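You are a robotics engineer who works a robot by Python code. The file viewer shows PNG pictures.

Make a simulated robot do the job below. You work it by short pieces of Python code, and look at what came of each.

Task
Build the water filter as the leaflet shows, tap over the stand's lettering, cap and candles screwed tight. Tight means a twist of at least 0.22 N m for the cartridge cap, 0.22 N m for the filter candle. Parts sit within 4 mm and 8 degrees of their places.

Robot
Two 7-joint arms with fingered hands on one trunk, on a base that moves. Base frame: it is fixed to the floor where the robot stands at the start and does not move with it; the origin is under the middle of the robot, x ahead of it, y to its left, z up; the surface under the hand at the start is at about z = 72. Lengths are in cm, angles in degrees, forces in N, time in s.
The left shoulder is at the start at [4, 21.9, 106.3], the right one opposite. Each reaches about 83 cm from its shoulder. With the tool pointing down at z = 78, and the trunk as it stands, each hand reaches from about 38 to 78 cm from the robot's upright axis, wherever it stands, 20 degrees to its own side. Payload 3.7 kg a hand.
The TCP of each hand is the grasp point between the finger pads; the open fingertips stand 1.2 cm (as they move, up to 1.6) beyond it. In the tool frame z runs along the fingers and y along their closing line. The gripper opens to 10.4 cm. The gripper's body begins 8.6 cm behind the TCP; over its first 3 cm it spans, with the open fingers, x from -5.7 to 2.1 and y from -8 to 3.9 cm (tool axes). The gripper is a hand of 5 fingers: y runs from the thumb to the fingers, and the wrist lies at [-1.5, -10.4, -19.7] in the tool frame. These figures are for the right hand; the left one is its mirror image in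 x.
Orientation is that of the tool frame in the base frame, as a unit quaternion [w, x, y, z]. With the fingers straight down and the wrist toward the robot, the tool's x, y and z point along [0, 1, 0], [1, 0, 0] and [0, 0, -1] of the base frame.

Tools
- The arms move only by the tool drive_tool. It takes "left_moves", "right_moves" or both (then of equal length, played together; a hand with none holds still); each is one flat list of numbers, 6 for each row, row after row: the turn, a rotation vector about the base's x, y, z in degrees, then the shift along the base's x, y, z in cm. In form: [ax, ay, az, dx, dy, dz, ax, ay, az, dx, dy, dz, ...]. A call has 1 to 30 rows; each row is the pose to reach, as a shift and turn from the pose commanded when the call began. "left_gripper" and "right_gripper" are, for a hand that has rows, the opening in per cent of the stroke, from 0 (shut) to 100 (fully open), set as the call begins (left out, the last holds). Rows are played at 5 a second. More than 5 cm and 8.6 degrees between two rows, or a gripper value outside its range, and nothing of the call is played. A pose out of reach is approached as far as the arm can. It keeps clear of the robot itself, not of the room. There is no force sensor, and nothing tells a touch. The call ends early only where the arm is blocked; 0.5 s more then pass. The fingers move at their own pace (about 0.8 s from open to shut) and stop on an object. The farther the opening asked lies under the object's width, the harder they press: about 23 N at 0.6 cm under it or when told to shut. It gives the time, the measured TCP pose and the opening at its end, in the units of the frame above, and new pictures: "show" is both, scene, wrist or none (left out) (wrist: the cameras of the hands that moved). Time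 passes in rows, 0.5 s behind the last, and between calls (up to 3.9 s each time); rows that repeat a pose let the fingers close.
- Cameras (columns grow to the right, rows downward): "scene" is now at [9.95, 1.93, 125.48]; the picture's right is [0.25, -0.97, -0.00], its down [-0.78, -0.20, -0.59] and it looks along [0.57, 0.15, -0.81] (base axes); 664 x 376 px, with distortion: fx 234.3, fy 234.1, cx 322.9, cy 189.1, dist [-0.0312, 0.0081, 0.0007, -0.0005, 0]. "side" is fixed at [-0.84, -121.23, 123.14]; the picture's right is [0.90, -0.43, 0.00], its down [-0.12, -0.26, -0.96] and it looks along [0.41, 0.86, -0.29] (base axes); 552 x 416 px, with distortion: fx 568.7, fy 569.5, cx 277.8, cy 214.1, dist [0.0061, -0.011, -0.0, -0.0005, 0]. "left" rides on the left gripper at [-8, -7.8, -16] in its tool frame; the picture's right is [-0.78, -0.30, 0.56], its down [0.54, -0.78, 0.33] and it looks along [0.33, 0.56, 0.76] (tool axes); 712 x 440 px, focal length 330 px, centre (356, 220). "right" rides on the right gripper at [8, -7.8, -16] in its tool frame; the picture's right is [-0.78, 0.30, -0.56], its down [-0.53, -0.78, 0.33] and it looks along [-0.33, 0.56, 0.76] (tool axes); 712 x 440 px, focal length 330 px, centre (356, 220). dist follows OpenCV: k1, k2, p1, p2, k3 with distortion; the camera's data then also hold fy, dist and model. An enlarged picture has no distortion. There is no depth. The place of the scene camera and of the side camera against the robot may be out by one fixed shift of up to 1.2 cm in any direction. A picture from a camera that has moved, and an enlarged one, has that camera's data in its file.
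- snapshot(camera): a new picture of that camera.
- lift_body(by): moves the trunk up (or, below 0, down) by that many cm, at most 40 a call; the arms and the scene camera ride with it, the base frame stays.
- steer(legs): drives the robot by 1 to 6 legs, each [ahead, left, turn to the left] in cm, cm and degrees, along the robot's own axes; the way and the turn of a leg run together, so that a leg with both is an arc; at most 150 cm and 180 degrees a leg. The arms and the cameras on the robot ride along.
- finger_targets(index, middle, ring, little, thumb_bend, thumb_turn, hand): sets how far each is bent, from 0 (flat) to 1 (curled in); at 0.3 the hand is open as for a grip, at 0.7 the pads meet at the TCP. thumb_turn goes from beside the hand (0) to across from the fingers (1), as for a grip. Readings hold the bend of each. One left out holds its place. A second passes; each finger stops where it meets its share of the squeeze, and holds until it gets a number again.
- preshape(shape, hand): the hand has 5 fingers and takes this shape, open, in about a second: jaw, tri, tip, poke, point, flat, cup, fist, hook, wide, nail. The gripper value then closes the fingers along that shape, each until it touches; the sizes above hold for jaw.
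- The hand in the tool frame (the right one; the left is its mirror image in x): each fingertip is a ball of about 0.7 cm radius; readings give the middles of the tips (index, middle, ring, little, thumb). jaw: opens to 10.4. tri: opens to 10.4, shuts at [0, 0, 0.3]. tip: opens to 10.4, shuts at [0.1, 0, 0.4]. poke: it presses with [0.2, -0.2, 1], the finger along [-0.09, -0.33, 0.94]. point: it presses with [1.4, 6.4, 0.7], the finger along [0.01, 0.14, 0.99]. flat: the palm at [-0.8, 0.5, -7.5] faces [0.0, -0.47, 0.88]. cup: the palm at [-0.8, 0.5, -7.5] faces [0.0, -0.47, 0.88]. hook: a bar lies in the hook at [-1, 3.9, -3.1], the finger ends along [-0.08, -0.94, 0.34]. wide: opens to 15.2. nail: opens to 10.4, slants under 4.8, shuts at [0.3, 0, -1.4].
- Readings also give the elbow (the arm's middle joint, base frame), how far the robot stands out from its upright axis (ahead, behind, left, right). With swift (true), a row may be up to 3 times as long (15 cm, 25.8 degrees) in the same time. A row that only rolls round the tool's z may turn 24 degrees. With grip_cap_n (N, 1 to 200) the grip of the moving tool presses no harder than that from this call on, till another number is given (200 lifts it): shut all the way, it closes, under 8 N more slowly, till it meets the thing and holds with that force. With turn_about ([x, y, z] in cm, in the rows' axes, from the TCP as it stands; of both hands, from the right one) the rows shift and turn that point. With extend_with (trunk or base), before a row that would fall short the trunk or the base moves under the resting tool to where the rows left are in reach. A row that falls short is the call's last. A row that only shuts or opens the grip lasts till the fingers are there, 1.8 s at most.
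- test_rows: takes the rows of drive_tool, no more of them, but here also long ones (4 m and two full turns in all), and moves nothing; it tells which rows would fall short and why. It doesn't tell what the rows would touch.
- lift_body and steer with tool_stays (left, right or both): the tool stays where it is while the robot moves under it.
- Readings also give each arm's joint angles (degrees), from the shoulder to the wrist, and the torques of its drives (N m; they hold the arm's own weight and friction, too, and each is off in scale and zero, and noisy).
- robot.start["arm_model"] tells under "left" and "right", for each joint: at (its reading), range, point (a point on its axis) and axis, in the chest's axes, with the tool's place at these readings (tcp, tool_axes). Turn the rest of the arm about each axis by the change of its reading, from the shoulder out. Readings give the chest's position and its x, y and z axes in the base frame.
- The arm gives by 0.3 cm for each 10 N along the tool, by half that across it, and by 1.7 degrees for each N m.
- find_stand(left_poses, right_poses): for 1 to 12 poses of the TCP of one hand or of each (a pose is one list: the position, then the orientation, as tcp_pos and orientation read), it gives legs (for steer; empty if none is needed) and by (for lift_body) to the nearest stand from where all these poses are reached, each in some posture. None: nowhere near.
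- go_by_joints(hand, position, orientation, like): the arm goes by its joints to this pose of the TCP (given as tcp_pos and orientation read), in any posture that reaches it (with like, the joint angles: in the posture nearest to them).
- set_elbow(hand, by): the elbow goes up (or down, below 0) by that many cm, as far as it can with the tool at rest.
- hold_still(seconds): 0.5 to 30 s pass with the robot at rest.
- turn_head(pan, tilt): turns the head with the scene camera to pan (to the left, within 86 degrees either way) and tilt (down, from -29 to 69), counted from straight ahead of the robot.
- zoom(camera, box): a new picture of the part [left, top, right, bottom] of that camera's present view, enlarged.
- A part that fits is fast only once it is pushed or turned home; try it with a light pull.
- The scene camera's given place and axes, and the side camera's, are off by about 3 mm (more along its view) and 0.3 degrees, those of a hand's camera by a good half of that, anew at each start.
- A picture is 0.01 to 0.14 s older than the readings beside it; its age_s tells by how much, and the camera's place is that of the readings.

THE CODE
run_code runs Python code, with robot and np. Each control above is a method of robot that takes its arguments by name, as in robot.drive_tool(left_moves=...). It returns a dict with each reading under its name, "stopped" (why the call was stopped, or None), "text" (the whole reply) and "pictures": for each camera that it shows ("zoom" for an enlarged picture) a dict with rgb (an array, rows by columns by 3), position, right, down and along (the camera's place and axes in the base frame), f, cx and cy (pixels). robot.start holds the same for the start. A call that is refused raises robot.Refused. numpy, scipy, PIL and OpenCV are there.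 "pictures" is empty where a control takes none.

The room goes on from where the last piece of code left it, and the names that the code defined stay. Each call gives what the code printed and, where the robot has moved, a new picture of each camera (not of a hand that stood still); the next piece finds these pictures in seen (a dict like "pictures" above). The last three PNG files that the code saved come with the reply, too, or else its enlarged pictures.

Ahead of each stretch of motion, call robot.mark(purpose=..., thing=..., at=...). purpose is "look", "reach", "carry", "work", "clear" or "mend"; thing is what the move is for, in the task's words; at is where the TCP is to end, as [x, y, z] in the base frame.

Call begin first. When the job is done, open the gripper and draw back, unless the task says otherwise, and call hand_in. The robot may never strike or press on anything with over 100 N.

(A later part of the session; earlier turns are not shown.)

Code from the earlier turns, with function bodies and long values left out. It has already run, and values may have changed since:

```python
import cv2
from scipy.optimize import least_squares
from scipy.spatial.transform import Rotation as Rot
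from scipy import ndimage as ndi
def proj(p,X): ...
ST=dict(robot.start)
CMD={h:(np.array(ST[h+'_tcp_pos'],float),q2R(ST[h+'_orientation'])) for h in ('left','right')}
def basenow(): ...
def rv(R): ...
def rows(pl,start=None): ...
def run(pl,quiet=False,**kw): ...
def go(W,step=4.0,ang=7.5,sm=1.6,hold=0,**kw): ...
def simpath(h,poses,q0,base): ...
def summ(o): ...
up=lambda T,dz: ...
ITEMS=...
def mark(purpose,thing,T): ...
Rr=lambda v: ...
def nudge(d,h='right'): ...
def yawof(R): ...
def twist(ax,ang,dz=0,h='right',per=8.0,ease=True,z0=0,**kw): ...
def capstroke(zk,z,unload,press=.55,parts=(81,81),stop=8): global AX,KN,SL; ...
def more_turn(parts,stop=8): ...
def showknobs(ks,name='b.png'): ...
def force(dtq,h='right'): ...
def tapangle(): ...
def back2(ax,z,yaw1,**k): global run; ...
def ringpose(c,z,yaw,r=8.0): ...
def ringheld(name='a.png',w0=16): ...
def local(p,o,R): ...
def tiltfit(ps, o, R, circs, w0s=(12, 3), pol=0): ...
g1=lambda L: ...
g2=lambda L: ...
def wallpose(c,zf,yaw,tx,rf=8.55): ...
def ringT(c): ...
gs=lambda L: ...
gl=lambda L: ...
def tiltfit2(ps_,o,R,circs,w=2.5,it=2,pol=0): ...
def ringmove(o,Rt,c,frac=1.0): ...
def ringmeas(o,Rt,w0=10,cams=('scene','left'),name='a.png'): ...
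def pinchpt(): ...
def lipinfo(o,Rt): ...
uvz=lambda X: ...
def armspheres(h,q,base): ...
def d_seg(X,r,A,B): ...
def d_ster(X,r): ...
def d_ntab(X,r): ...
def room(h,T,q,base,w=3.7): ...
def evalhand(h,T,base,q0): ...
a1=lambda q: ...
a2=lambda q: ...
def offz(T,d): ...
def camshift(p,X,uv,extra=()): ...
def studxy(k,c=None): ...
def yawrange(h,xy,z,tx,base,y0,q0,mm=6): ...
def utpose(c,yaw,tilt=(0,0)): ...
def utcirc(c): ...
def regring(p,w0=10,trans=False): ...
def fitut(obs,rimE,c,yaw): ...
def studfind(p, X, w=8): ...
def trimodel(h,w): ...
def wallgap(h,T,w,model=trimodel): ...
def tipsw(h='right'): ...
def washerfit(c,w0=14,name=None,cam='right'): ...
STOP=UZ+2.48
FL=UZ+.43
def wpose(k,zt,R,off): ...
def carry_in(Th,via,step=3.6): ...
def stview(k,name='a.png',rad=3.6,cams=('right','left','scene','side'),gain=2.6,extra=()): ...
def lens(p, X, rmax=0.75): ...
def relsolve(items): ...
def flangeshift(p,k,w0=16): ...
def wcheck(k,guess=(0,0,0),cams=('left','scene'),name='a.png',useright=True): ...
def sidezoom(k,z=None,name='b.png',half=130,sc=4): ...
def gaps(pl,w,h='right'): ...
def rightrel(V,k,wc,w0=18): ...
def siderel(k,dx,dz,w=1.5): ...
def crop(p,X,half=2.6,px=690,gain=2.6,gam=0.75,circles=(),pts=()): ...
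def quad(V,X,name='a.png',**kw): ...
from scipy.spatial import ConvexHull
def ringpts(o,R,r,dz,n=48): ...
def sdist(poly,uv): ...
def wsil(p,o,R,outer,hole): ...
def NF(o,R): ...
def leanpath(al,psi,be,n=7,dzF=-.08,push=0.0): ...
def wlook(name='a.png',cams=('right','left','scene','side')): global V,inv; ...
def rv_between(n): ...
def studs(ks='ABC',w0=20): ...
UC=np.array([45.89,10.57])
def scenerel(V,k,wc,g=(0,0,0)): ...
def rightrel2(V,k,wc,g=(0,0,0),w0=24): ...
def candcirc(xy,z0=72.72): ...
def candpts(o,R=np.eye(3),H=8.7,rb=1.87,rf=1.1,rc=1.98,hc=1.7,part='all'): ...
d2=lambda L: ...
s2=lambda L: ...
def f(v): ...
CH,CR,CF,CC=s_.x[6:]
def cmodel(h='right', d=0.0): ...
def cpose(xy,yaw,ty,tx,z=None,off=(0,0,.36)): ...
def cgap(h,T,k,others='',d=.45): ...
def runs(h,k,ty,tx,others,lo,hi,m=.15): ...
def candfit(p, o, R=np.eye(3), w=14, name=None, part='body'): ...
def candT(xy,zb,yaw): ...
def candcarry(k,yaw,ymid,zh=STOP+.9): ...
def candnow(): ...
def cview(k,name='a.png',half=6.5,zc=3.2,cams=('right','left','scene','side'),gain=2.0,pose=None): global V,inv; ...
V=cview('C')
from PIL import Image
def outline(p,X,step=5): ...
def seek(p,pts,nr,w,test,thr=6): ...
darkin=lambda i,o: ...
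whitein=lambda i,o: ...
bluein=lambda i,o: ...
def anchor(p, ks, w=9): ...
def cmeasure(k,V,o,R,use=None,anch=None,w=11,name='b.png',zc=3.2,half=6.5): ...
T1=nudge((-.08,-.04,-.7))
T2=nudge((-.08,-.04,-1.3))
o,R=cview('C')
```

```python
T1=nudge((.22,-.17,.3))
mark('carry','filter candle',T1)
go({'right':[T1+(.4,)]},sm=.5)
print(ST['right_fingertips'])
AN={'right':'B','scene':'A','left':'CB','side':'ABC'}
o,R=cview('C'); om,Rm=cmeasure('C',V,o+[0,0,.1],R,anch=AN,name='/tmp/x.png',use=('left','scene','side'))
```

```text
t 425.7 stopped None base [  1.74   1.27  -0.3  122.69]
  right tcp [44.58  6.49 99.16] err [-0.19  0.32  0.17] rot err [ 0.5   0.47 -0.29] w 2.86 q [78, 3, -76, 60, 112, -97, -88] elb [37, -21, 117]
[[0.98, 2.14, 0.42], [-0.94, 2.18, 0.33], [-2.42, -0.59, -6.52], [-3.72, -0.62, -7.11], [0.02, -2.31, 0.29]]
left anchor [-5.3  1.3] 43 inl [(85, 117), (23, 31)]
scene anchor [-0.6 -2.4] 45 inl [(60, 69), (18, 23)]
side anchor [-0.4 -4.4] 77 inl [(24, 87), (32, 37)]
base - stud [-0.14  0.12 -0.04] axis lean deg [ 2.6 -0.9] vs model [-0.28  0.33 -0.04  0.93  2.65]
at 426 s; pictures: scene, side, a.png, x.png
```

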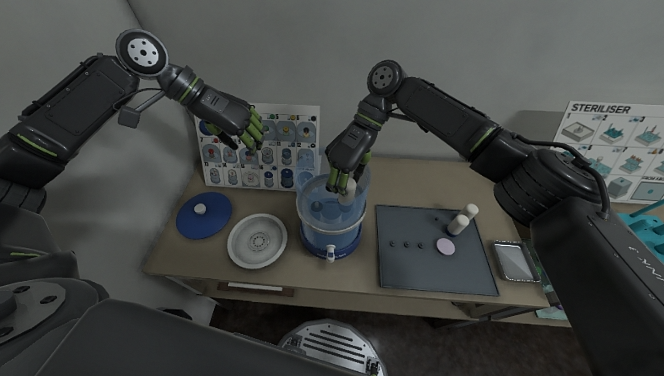

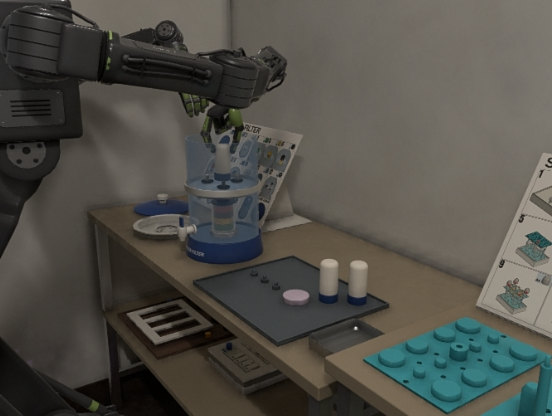

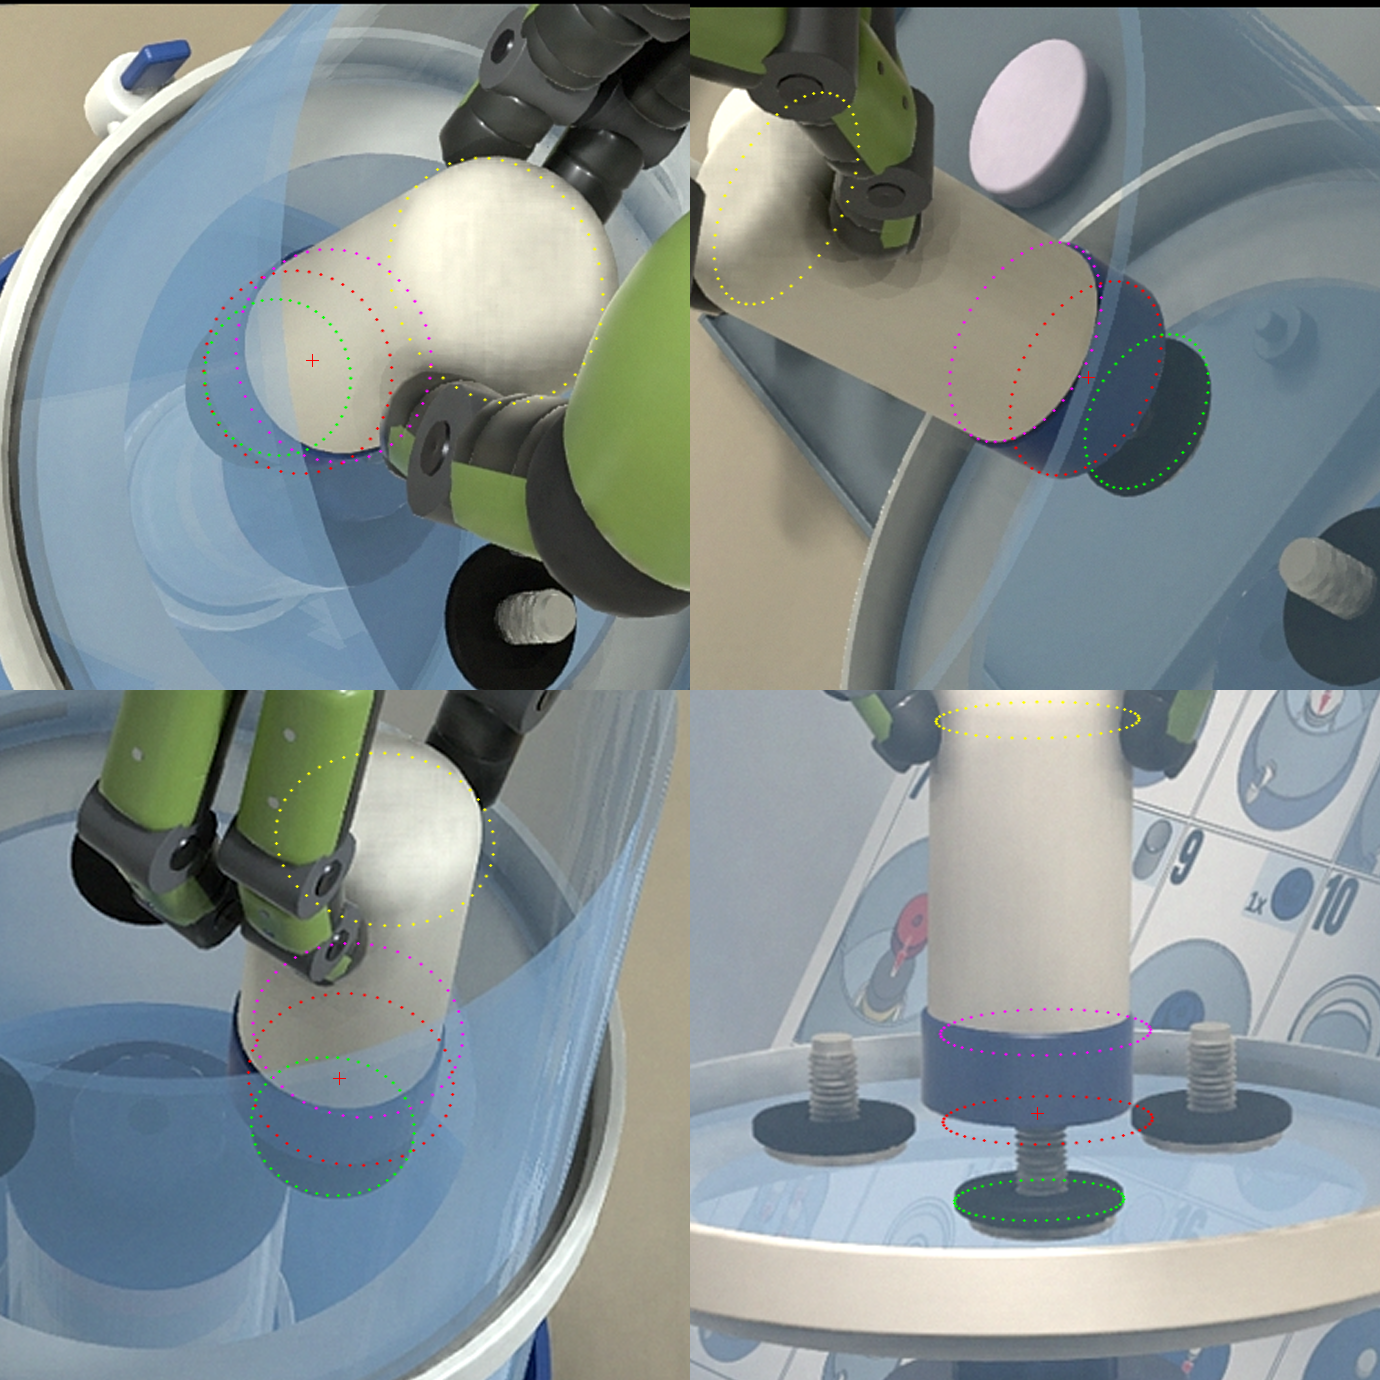

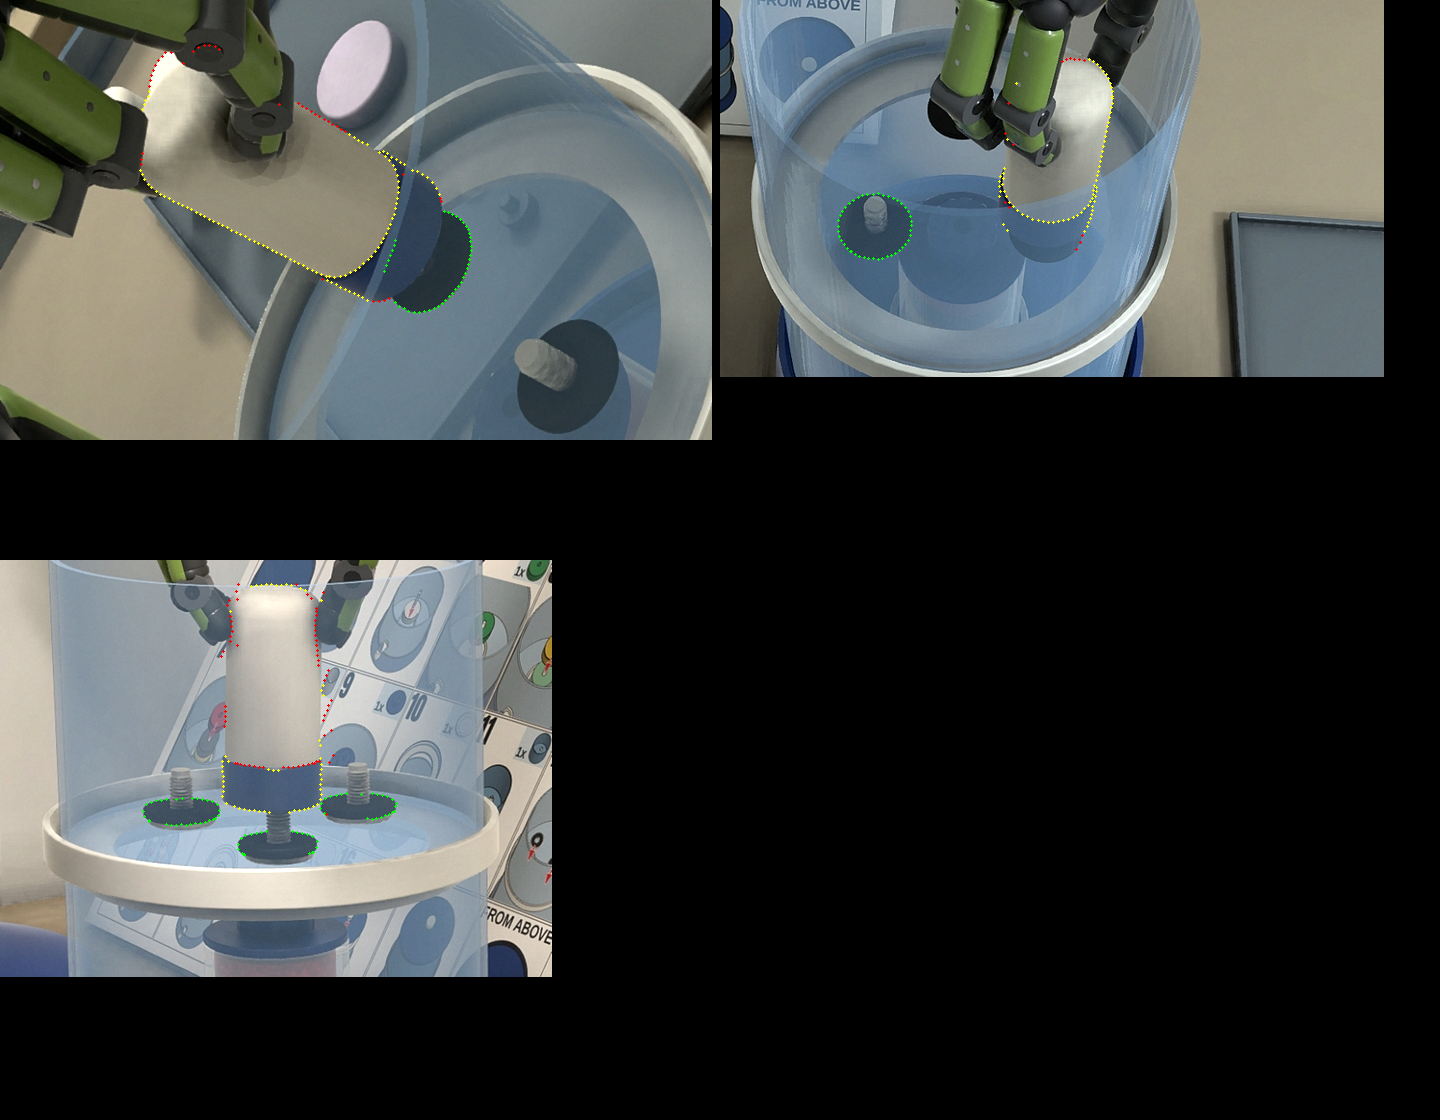

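```python
T1=nudge((0,0,.3))
mark('carry','filter candle',T1)
go({'right':[T1+(.4,)]},sm=.5)
print(ST['right_fingertips'])
o,R=cview('C'); om,Rm=cmeasure('C',V,o+[-.1,.1,0],R,anch=AN,name='/tmp/x.png',use=('left','scene','side'))
import os; os.remove('/tmp/x.png')
```

```text
t 426.5 stopped None base [  1.92   1.12  -0.3  122.73]
  right tcp [44.92  6.27 99.15] err [ 0.15  0.1  -0.14] rot err [ 0.19  0.3  -0.48] w 2.83 q [78, 3, -76, 60, 112, -97, -88] elb [37, -21, 117]
[[0.98, 2.14, 0.42], [-0.93, 2.14, 0.26], [-2.42, -0.59, -6.52], [-3.72, -0.62, -7.11], [0.02, -2.31, 0.29]]
left anchor [-5.1  0.5] 45 inl [(100, 125), (19, 32)]
scene anchor [-0.5 -2.8] 45 inl [(24, 72), (17, 26)]
side anchor [-0.  -0.2] 33 inl [(23, 85), (31, 37)]
base - stud [ 0.13 -0.12  0.04] axis lean deg [0.9 1.8] vs model [ 0.09 -0.01 -0.16 -1.8   0.92]
at 427 s; pictures: scene, side, a.png
```

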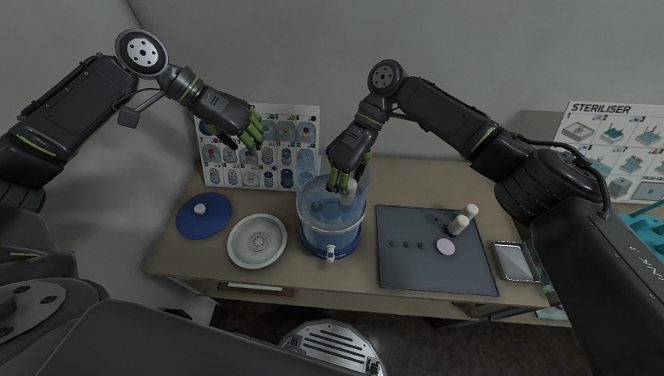

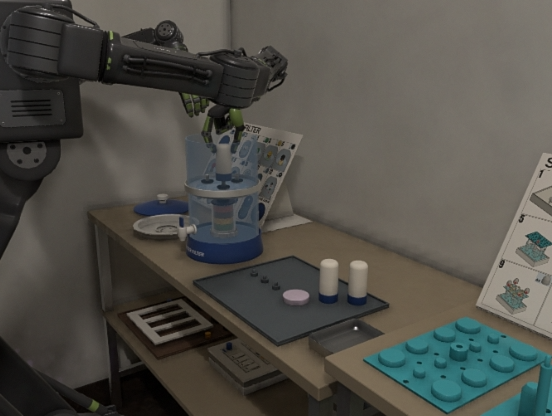

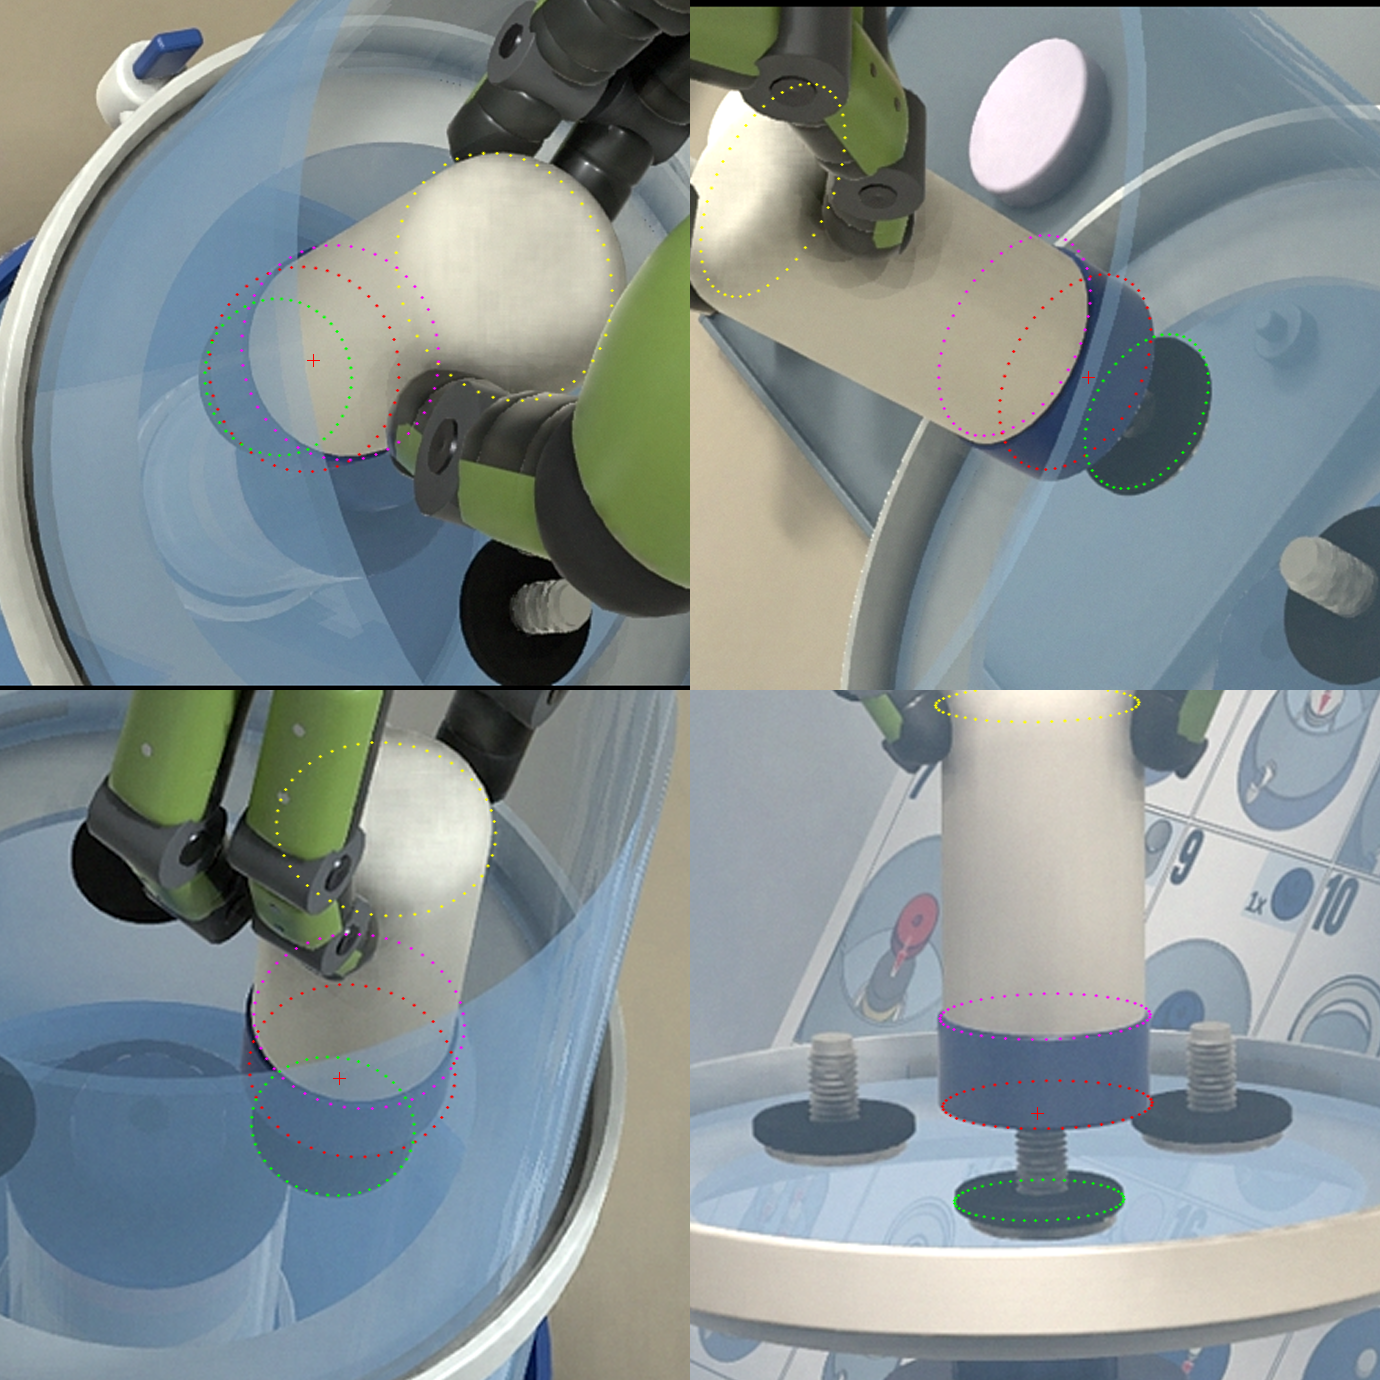

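```python
ax=candnow()[0][:2]
T1=nudge((0,0,-.65))
mark('work','filter candle',T1)
twist(ax,-5,-.65,per=2,ease=False)
print(ST['right_fingertips'])
o,R=cview('C'); om,Rm=cmeasure('C',V,o+[0,0,.1],R,anch=AN,name='/tmp/x.png',use=('left','scene','side'))
os.remove('/tmp/x.png')
```

```text
t 427.5 stopped None base [  1.92   1.11  -0.3  122.73]
  right tcp [44.88  6.23 98.57] err [ 0.12  0.06 -0.07] rot err [ 0.18  0.15 -0.2 ] w 2.83 q [77, 5, -76, 63, 111, -94, -83] elb [36, -22, 116]
[[0.98, 2.14, 0.42], [-0.93, 2.14, 0.26], [-2.42, -0.59, -6.52], [-3.72, -0.62, -7.11], [0.02, -2.31, 0.29]]
left anchor [-5.5  1.1] 42 inl [(54, 99), (15, 28)]
scene anchor [-0.1 -2.8] 45 inl [(43, 68), (16, 25)]
side anchor [0.1 0. ] 35 inl [(30, 83), (33, 36)]
base - stud [-0.   -0.07 -0.47] axis lean deg [1.4 0.3] vs model [-0.14  0.14 -0.12 -0.28  1.38]
at 428 s; pictures: scene, right, side, a.png
```

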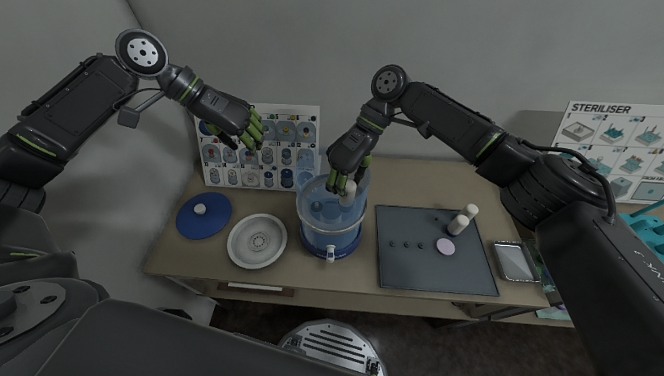

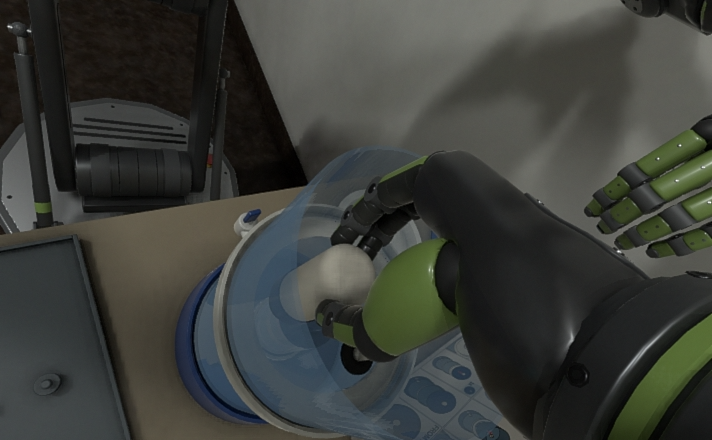

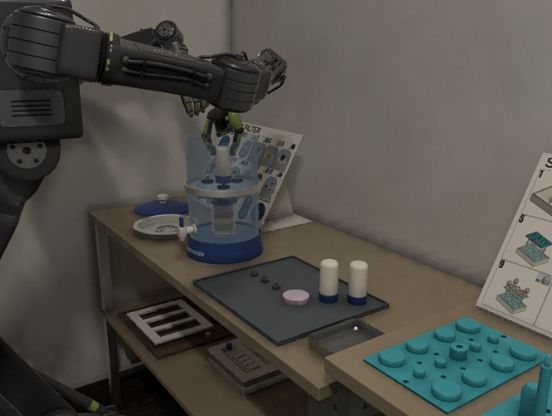

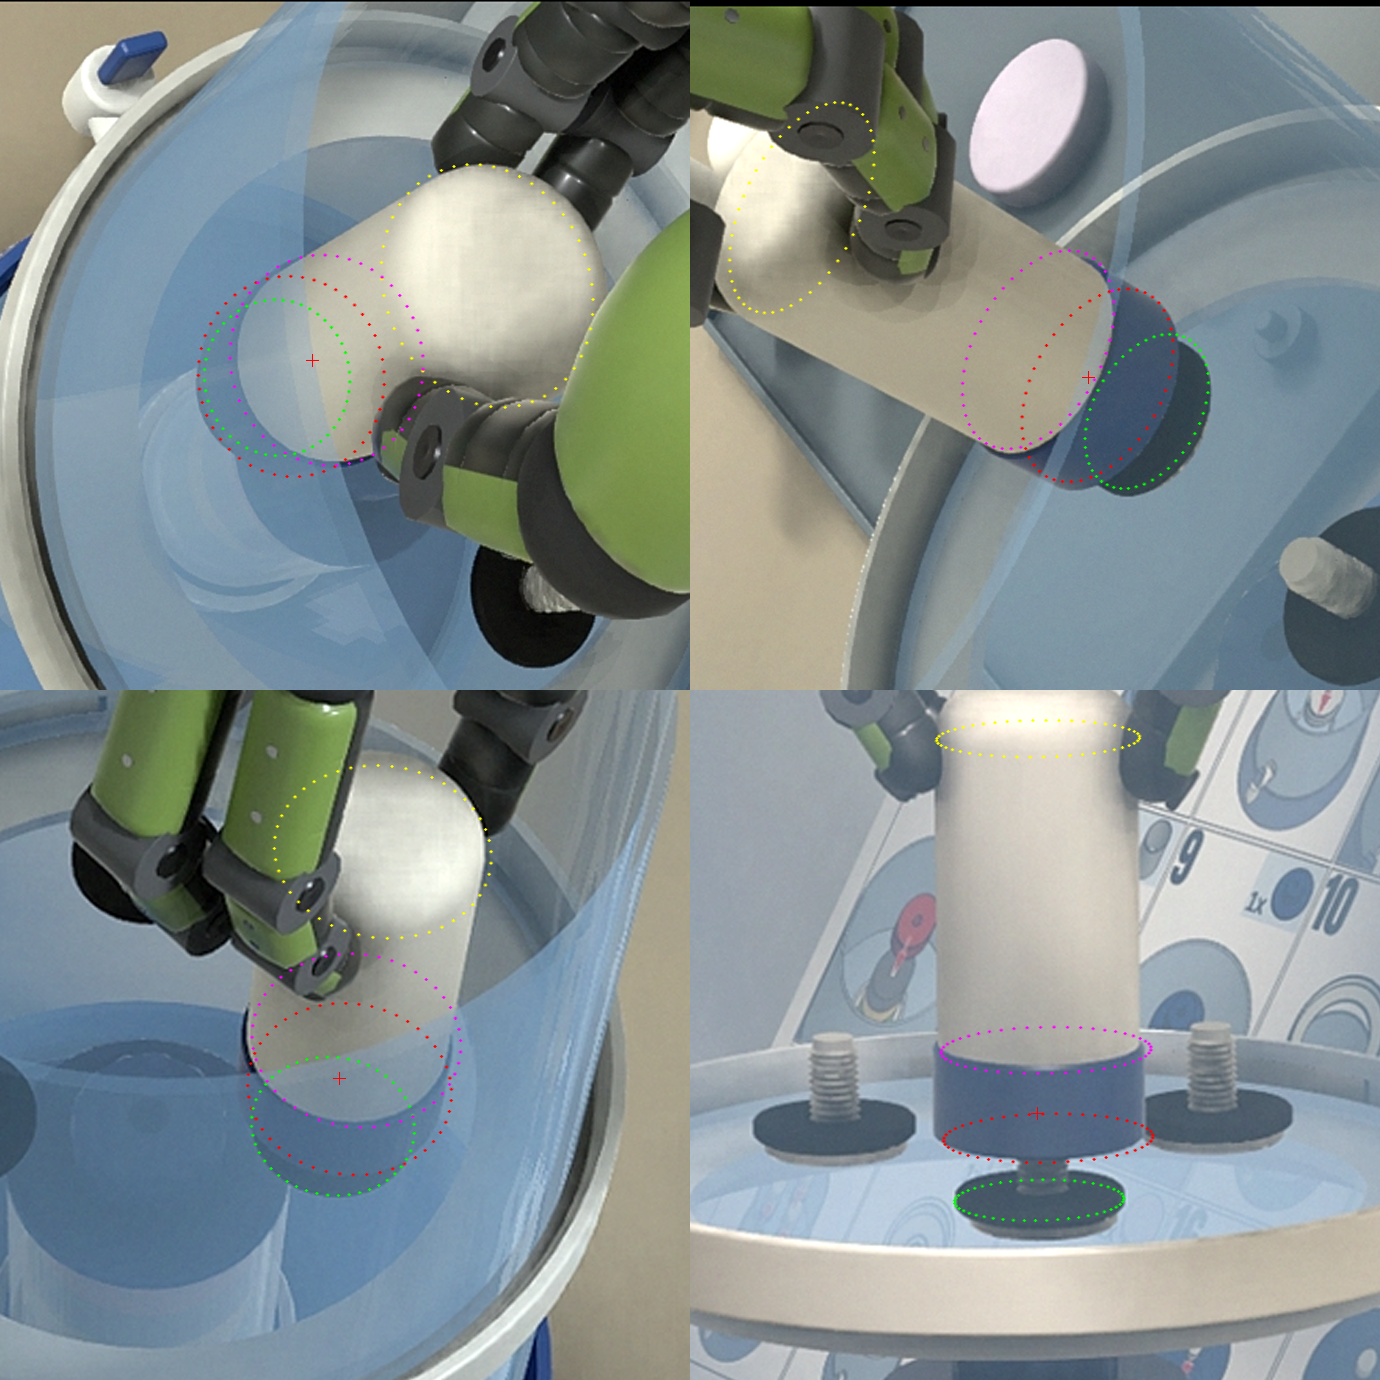

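```python
tq0=np.array(ST['right_joint torques'])
ax=candnow()[0][:2]
mark('work','filter candle',nudge((0,0,-1.2)))
twist(ax,-18,-1.2,per=4.5,ease=False)
print(ST['right_fingertips'],force(np.array(ST['right_joint torques'])-tq0))
o,R=cview('C'); om,Rm=cmeasure('C',V,o+[-.1,.1,.3],R,anch=AN,name='/tmp/x.png',use=('left','scene','side'))
os.remove('/tmp/x.png')
```

```text
t 428.7 stopped None base [  1.75   1.14  -0.3  122.94]
  right tcp [44.69  6.28 97.86] err [-0.04  0.12  0.42] rot err [ 0.33  0.07 -0.22] w 2.92 q [75, 12, -76, 73, 108, -81, -66] elb [36, -25, 115]
[[0.98, 2.14, 0.42], [-0.93, 2.14, 0.26], [-2.42, -0.59, -6.52], [-3.72, -0.62, -7.11], [-0.05, -2.32, 0.17]] F [  0.4   1.8 -10.2] T [ 0.13  0.17 -0.08] (+-0.11 on Tz)
left anchor [-6.2  2.2] 32 inl [(103, 113), (23, 41)]
scene anchor [ 0.5 -3. ] 45 inl [(68, 86), (23, 38)]
side anchor [ 0.5 -4.1] 64 inl [(31, 72), (20, 32)]
base - stud [ 0.03 -0.08 -1.21] axis lean deg [0.6 0.3] vs model [-0.01  0.03  0.14 -0.31  0.63]
at 429 s; pictures: scene, right, side, a.png
```

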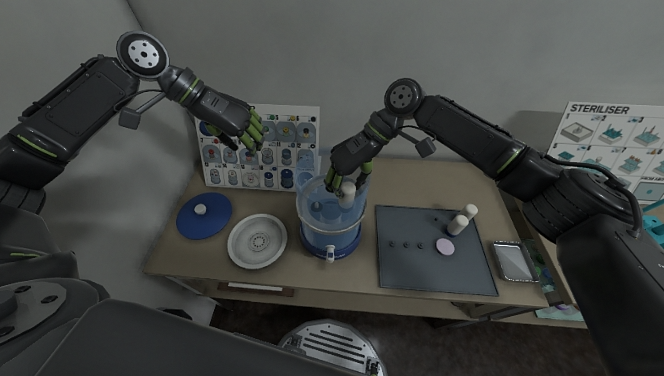

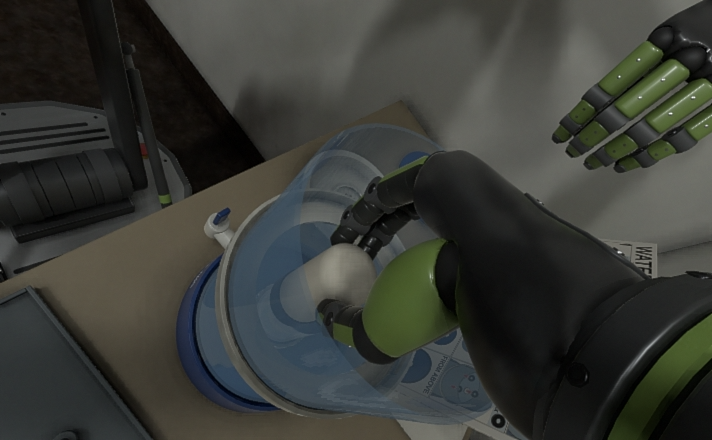

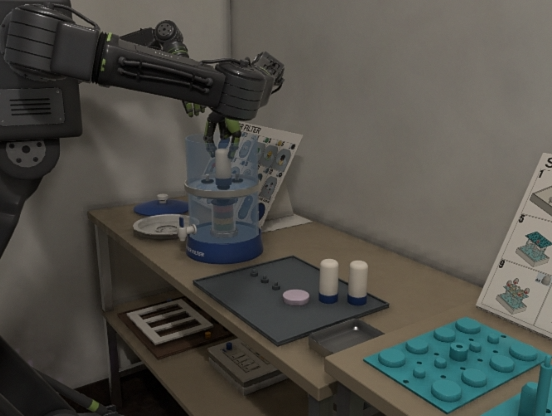

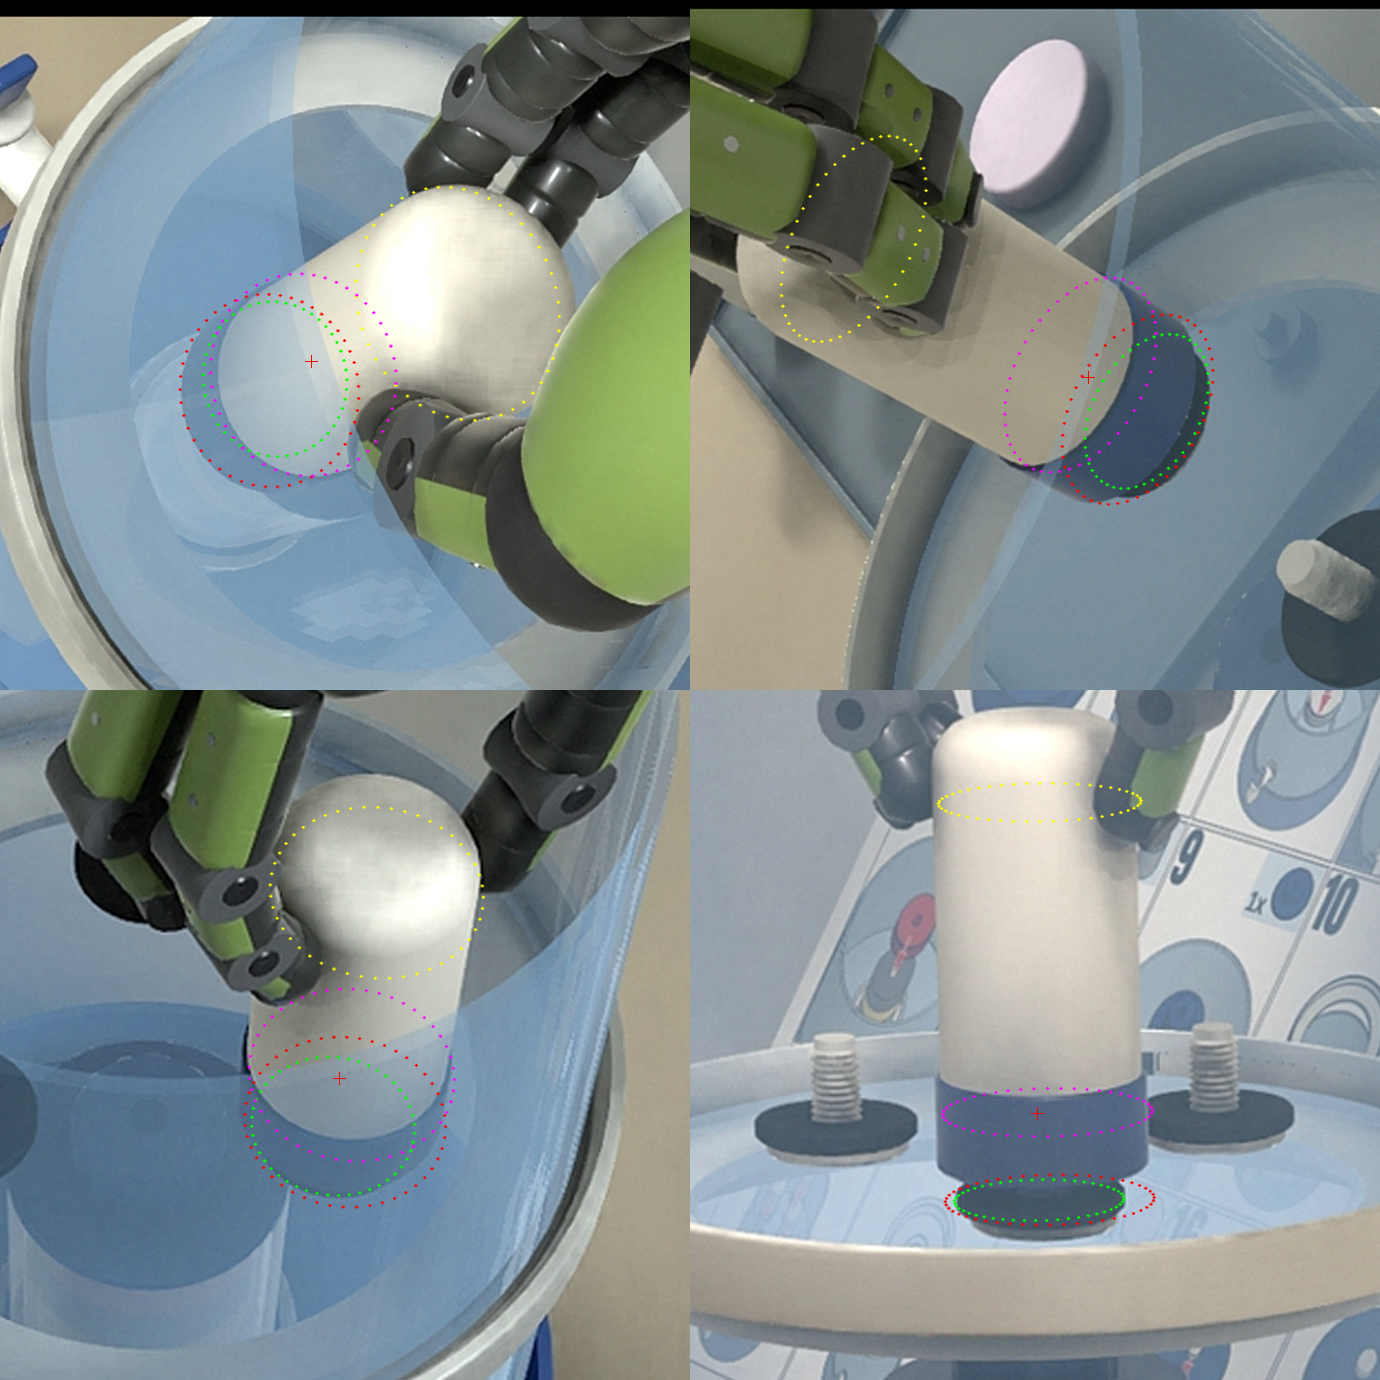

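```python
sC=studxy('C',UC); print(sC,candnow()[0],CMD['right'][0],yawof(CMD['right'][1]))
for z in (97.4,96.95):
  for ty,tx in ((-8,10),(-6,8),(-10,8)):
    print(z,ty,tx,[ (y,round(float(cgap('right',cpose(sC,y,ty,tx,z),'C')),2)) for y in range(170,-41,-15)])
Image.new('RGB',(8,8)).save('n.png')
```

```text
[44.6   6.47] [44.74  6.26 89.93] [44.73  6.16 97.44] 125.00000000000001
97.4 -8 10 [(170, -0.09), (155, 0.55), (140, 1.11), (125, 0.72), (110, 0.43), (95, 0.24), (80, 0.18), (65, 0.24), (50, 0.42), (35, 0.73), (20, 1.13), (5, 0.75), (-10, 0.55), (-25, 0.02), (-40, -0.7)]
97.4 -6 8 [(170, 0.16), (155, 0.78), (140, 1.1), (125, 0.68), (110, 0.38), (95, 0.17), (80, 0.09), (65, 0.13), (50, 0.3), (35, 0.6), (20, 0.97), (5, 0.62), (-10, 0.47), (-25, 0.04), (-40, -0.66)]
97.4 -10 8 [(170, -0.09), (155, 0.51), (140, 0.91), (125, 0.52), (110, 0.26), (95, 0.11), (80, 0.06), (65, 0.14), (50, 0.34), (35, 0.66), (20, 1.1), (5, 1.03), (-10, 0.82), (-25, 0.17), (-40, -0.56)]
96.95 -8 10 [(170, -0.15), (155, 0.52), (140, 1.08), (125, 0.7), (110, 0.42), (95, 0.24), (80, 0.18), (65, 0.24), (50, 0.42), (35, 0.73), (20, 0.86), (5, 0.4), (-10, 0.13), (-25, 0.02), (-40, -0.7)]
96.95 -6 8 [(170, 0.04), (155, 0.7), (140, 1.09), (125, 0.67), (110, 0.36), (95, 0.17), (80, 0.09), (65, 0.13), (50, 0.3), (35, 0.6), (20, 0.68), (5, 0.25), (-10, 0.04), (-25, -0.01), (-40, -0.66)]
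96.95 -10 8 [(170, -0.18), (155, 0.46), (140, 0.9), (125, 0.51), (110, 0.24), (95, 0.09), (80, 0.06), (65, 0.14), (50, 0.34), (35, 0.66), (20, 1.1), (5, 0.68), (-10, 0.41), (-25, 0.17), (-40, -0.56)]
at 429 s; pictures: n.png
```

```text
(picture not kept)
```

```python
def sstep(x): x=np.clip(x,0,1); return x*x*(3-2*x)
def backplan(h,k,ax,zt,y1,ty,tx,T0=None,lift_=1.7,inw=.5,per=8.2,nmin=5):
    # swing the open hand back to yaw y1 on a low arc, ending round the candle with the tips at zt
    T0=T0 or CMD[h]; y0=YW[h]; n=max(nmin,int(np.ceil(abs(y1-y0)/per))+1); ww=np.ones(n); ww[0]=ww[-1]=.5; s=np.cumsum(ww)/ww.sum(); out=[]
    Tn=cpose(ax,y0,ty,tx,zt); dp=T0[0]-Tn[0]; dr=rv(T0[1]@Tn[1].T); u=(UC[:2]-studxy(k,UC))/4.3
    for i,t in enumerate(s):
        kk=max(0,1-(i+1)/min(n,4)); e=min(1,(i+1)/3,(n-1-i)/3); e2=np.clip(min((i-1.5)/3,(n-3.5-i)/3),0,1)
        T=cpose(ax+u*inw*e2,y0+(y1-y0)*t,ty,tx,zt+lift_*sstep(e)); out.append((T[0]+dp*kk,Rr(dr*kk)@T[1]))
    return out
def steps(T0,P_):
    L=[T0]+list(P_); return round(max(np.linalg.norm(rv(b[1]@a[1].T)) for a,b in zip(L,L[1:])),1),round(max(np.linalg.norm(b[0]-a[0]) for a,b in zip(L,L[1:])),1)
YW={'right':125.}
ax=sC+[.05,-.1]
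P_=backplan('right','C',ax,90.38+7.05,152,-8,10,lift_=.5,inw=0)
print(steps(CMD['right'],P_),[round(float(cgap('right',T,'C')),2) for T in P_])
o=simpath('right',P_,ST['right_joint angles'],basenow()); print(summ(o),o[-1][0].round())
P2=[cpose(ax,y,-8,10,97.3) for y in np.arange(152,-21,-8)]
o2=simpath('right',P2,o[-1][0],basenow()); print(summ(o2))
for T,x in list(zip(P2,o2))[::2]: print(round(yawof(T[1])),x[0].round(),round(x[1],2),x[3].round(),round(float(cgap('right',T,'C',d=0)),2))
print(robot.test_rows(**rows({'right':P_+P2[1:]}))['text'][:600])
Image.new('RGB',(8,8)).save('n.png')
```

```text
(np.float64(7.6), np.float64(0.3)) [0.31, 0.6, 0.95, 0.89, 0.69]
err 0.00 margin 30 elbow 75..79 v -31..-30 z>115 [ 79.  10. -82.  78. 104. -84. -88.]
err 0.00 margin 22 elbow 77..103 v -34..-25 z>116
151 [ 79.  10. -82.  78. 105. -84. -88.] 0.0 [ 37. -24. 117.] 0.74
135 [ 78.  13. -81.  84. 100. -77. -70.] 0.0 [ 36. -26. 117.] 1.08
119 [ 77.  15. -81.  89.  93. -72. -52.] 0.0 [ 36. -27. 116.] 0.74
103 [ 77.  17. -81.  95.  84. -69. -31.] 0.0 [ 36. -28. 116.] 0.52
87 [ 77.  18. -82.  99.  75. -68. -10.] 0.0 [ 36. -29. 116.] 0.43
71 [ 78.  17. -84. 102.  66. -70.  11.] 0.0 [ 36. -28. 117.] 0.45
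55 [ 80.  16. -86. 104.  60. -74.  31.] 0.0 [ 36. -28. 118.] 0.6
39 [ 83.  13. -90. 104.  57. -79.  51.] 0.0 [ 37. -26. 119.] 0.87
23 [ 87.  10. -95. 102.  58. -83.  69.] 0.0 [ 37. -24. 121.] 1.11
7 [ 91.   6. -99.  99.  62. -87.  86.] 0.0 [ 37. -22. 124.] 0.66
-9 [  95.    2. -103.   95.   69.  -90.  101.] 0.0 [ 37. -20. 125.] 0.44
every row is in reach
right fingertips at the last pose, as now bent (base frame): [[46.9, 6.7, 96.8], [46.4, 5.0, 97.1], [44.9, 4.8, 104.4], [44.6, 3.7, 105.2], [42.6, 7.1, 97.8]]
at 429 s; pictures: scene, side, n.png
```

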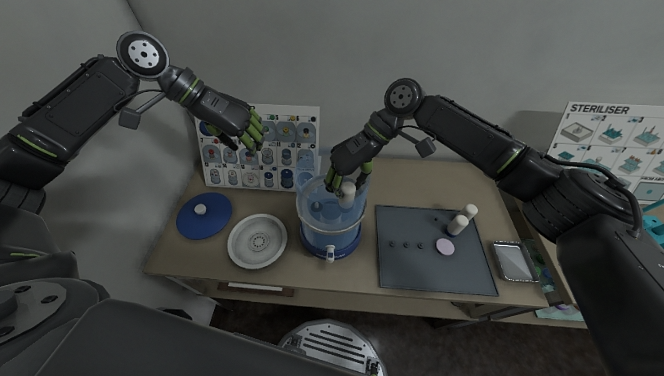

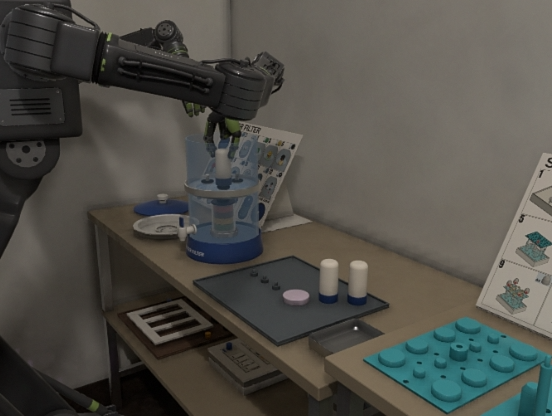

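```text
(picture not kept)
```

```python
mark('work','filter candle',P_[-1])
run({'right':[up(CMD['right'],.2)]+P_},right_gripper=40); YW['right']=152
print(ST['right_fingertips'])
o,R=cview('C',pose=(np.r_[sC,90.38],np.eye(3))); om,Rm=cmeasure('C',V,o,R,anch=AN,name='/tmp/x.png',use=('left','scene','side'))
os.remove('/tmp/x.png')
```

```text
t 430.3 stopped None base [  1.85   1.08  -0.3  123.  ]
  right tcp [44.72  6.43 97.81] err [0.15 0.08 0.03] rot err [-0.01  0.03 -0.38] w 4.32 q [77, 9, -78, 78, 102, -87, -87] elb [36, -24, 116]
[[0.88, 2.82, 0.41], [-0.77, 2.8, 0.42], [-2.51, -0.6, -5.63], [-3.68, -0.82, -6.3], [0.07, -2.88, 0.2]]
left anchor [-6.2 -0.2] 30 inl [(89, 107), (23, 38)]
scene anchor [ 0.8 -3. ] 45 inl [(46, 57), (18, 32)]
side anchor [0.8 0.1] 35 inl [(13, 82), (14, 32)]
base - stud [ 0.04 -0.06 -1.21] axis lean deg [ 0.7 -0.3] vs model [ 0.04 -0.06 -0.01  0.25  0.68]
at 430 s; pictures: scene, right, side, a.png
```

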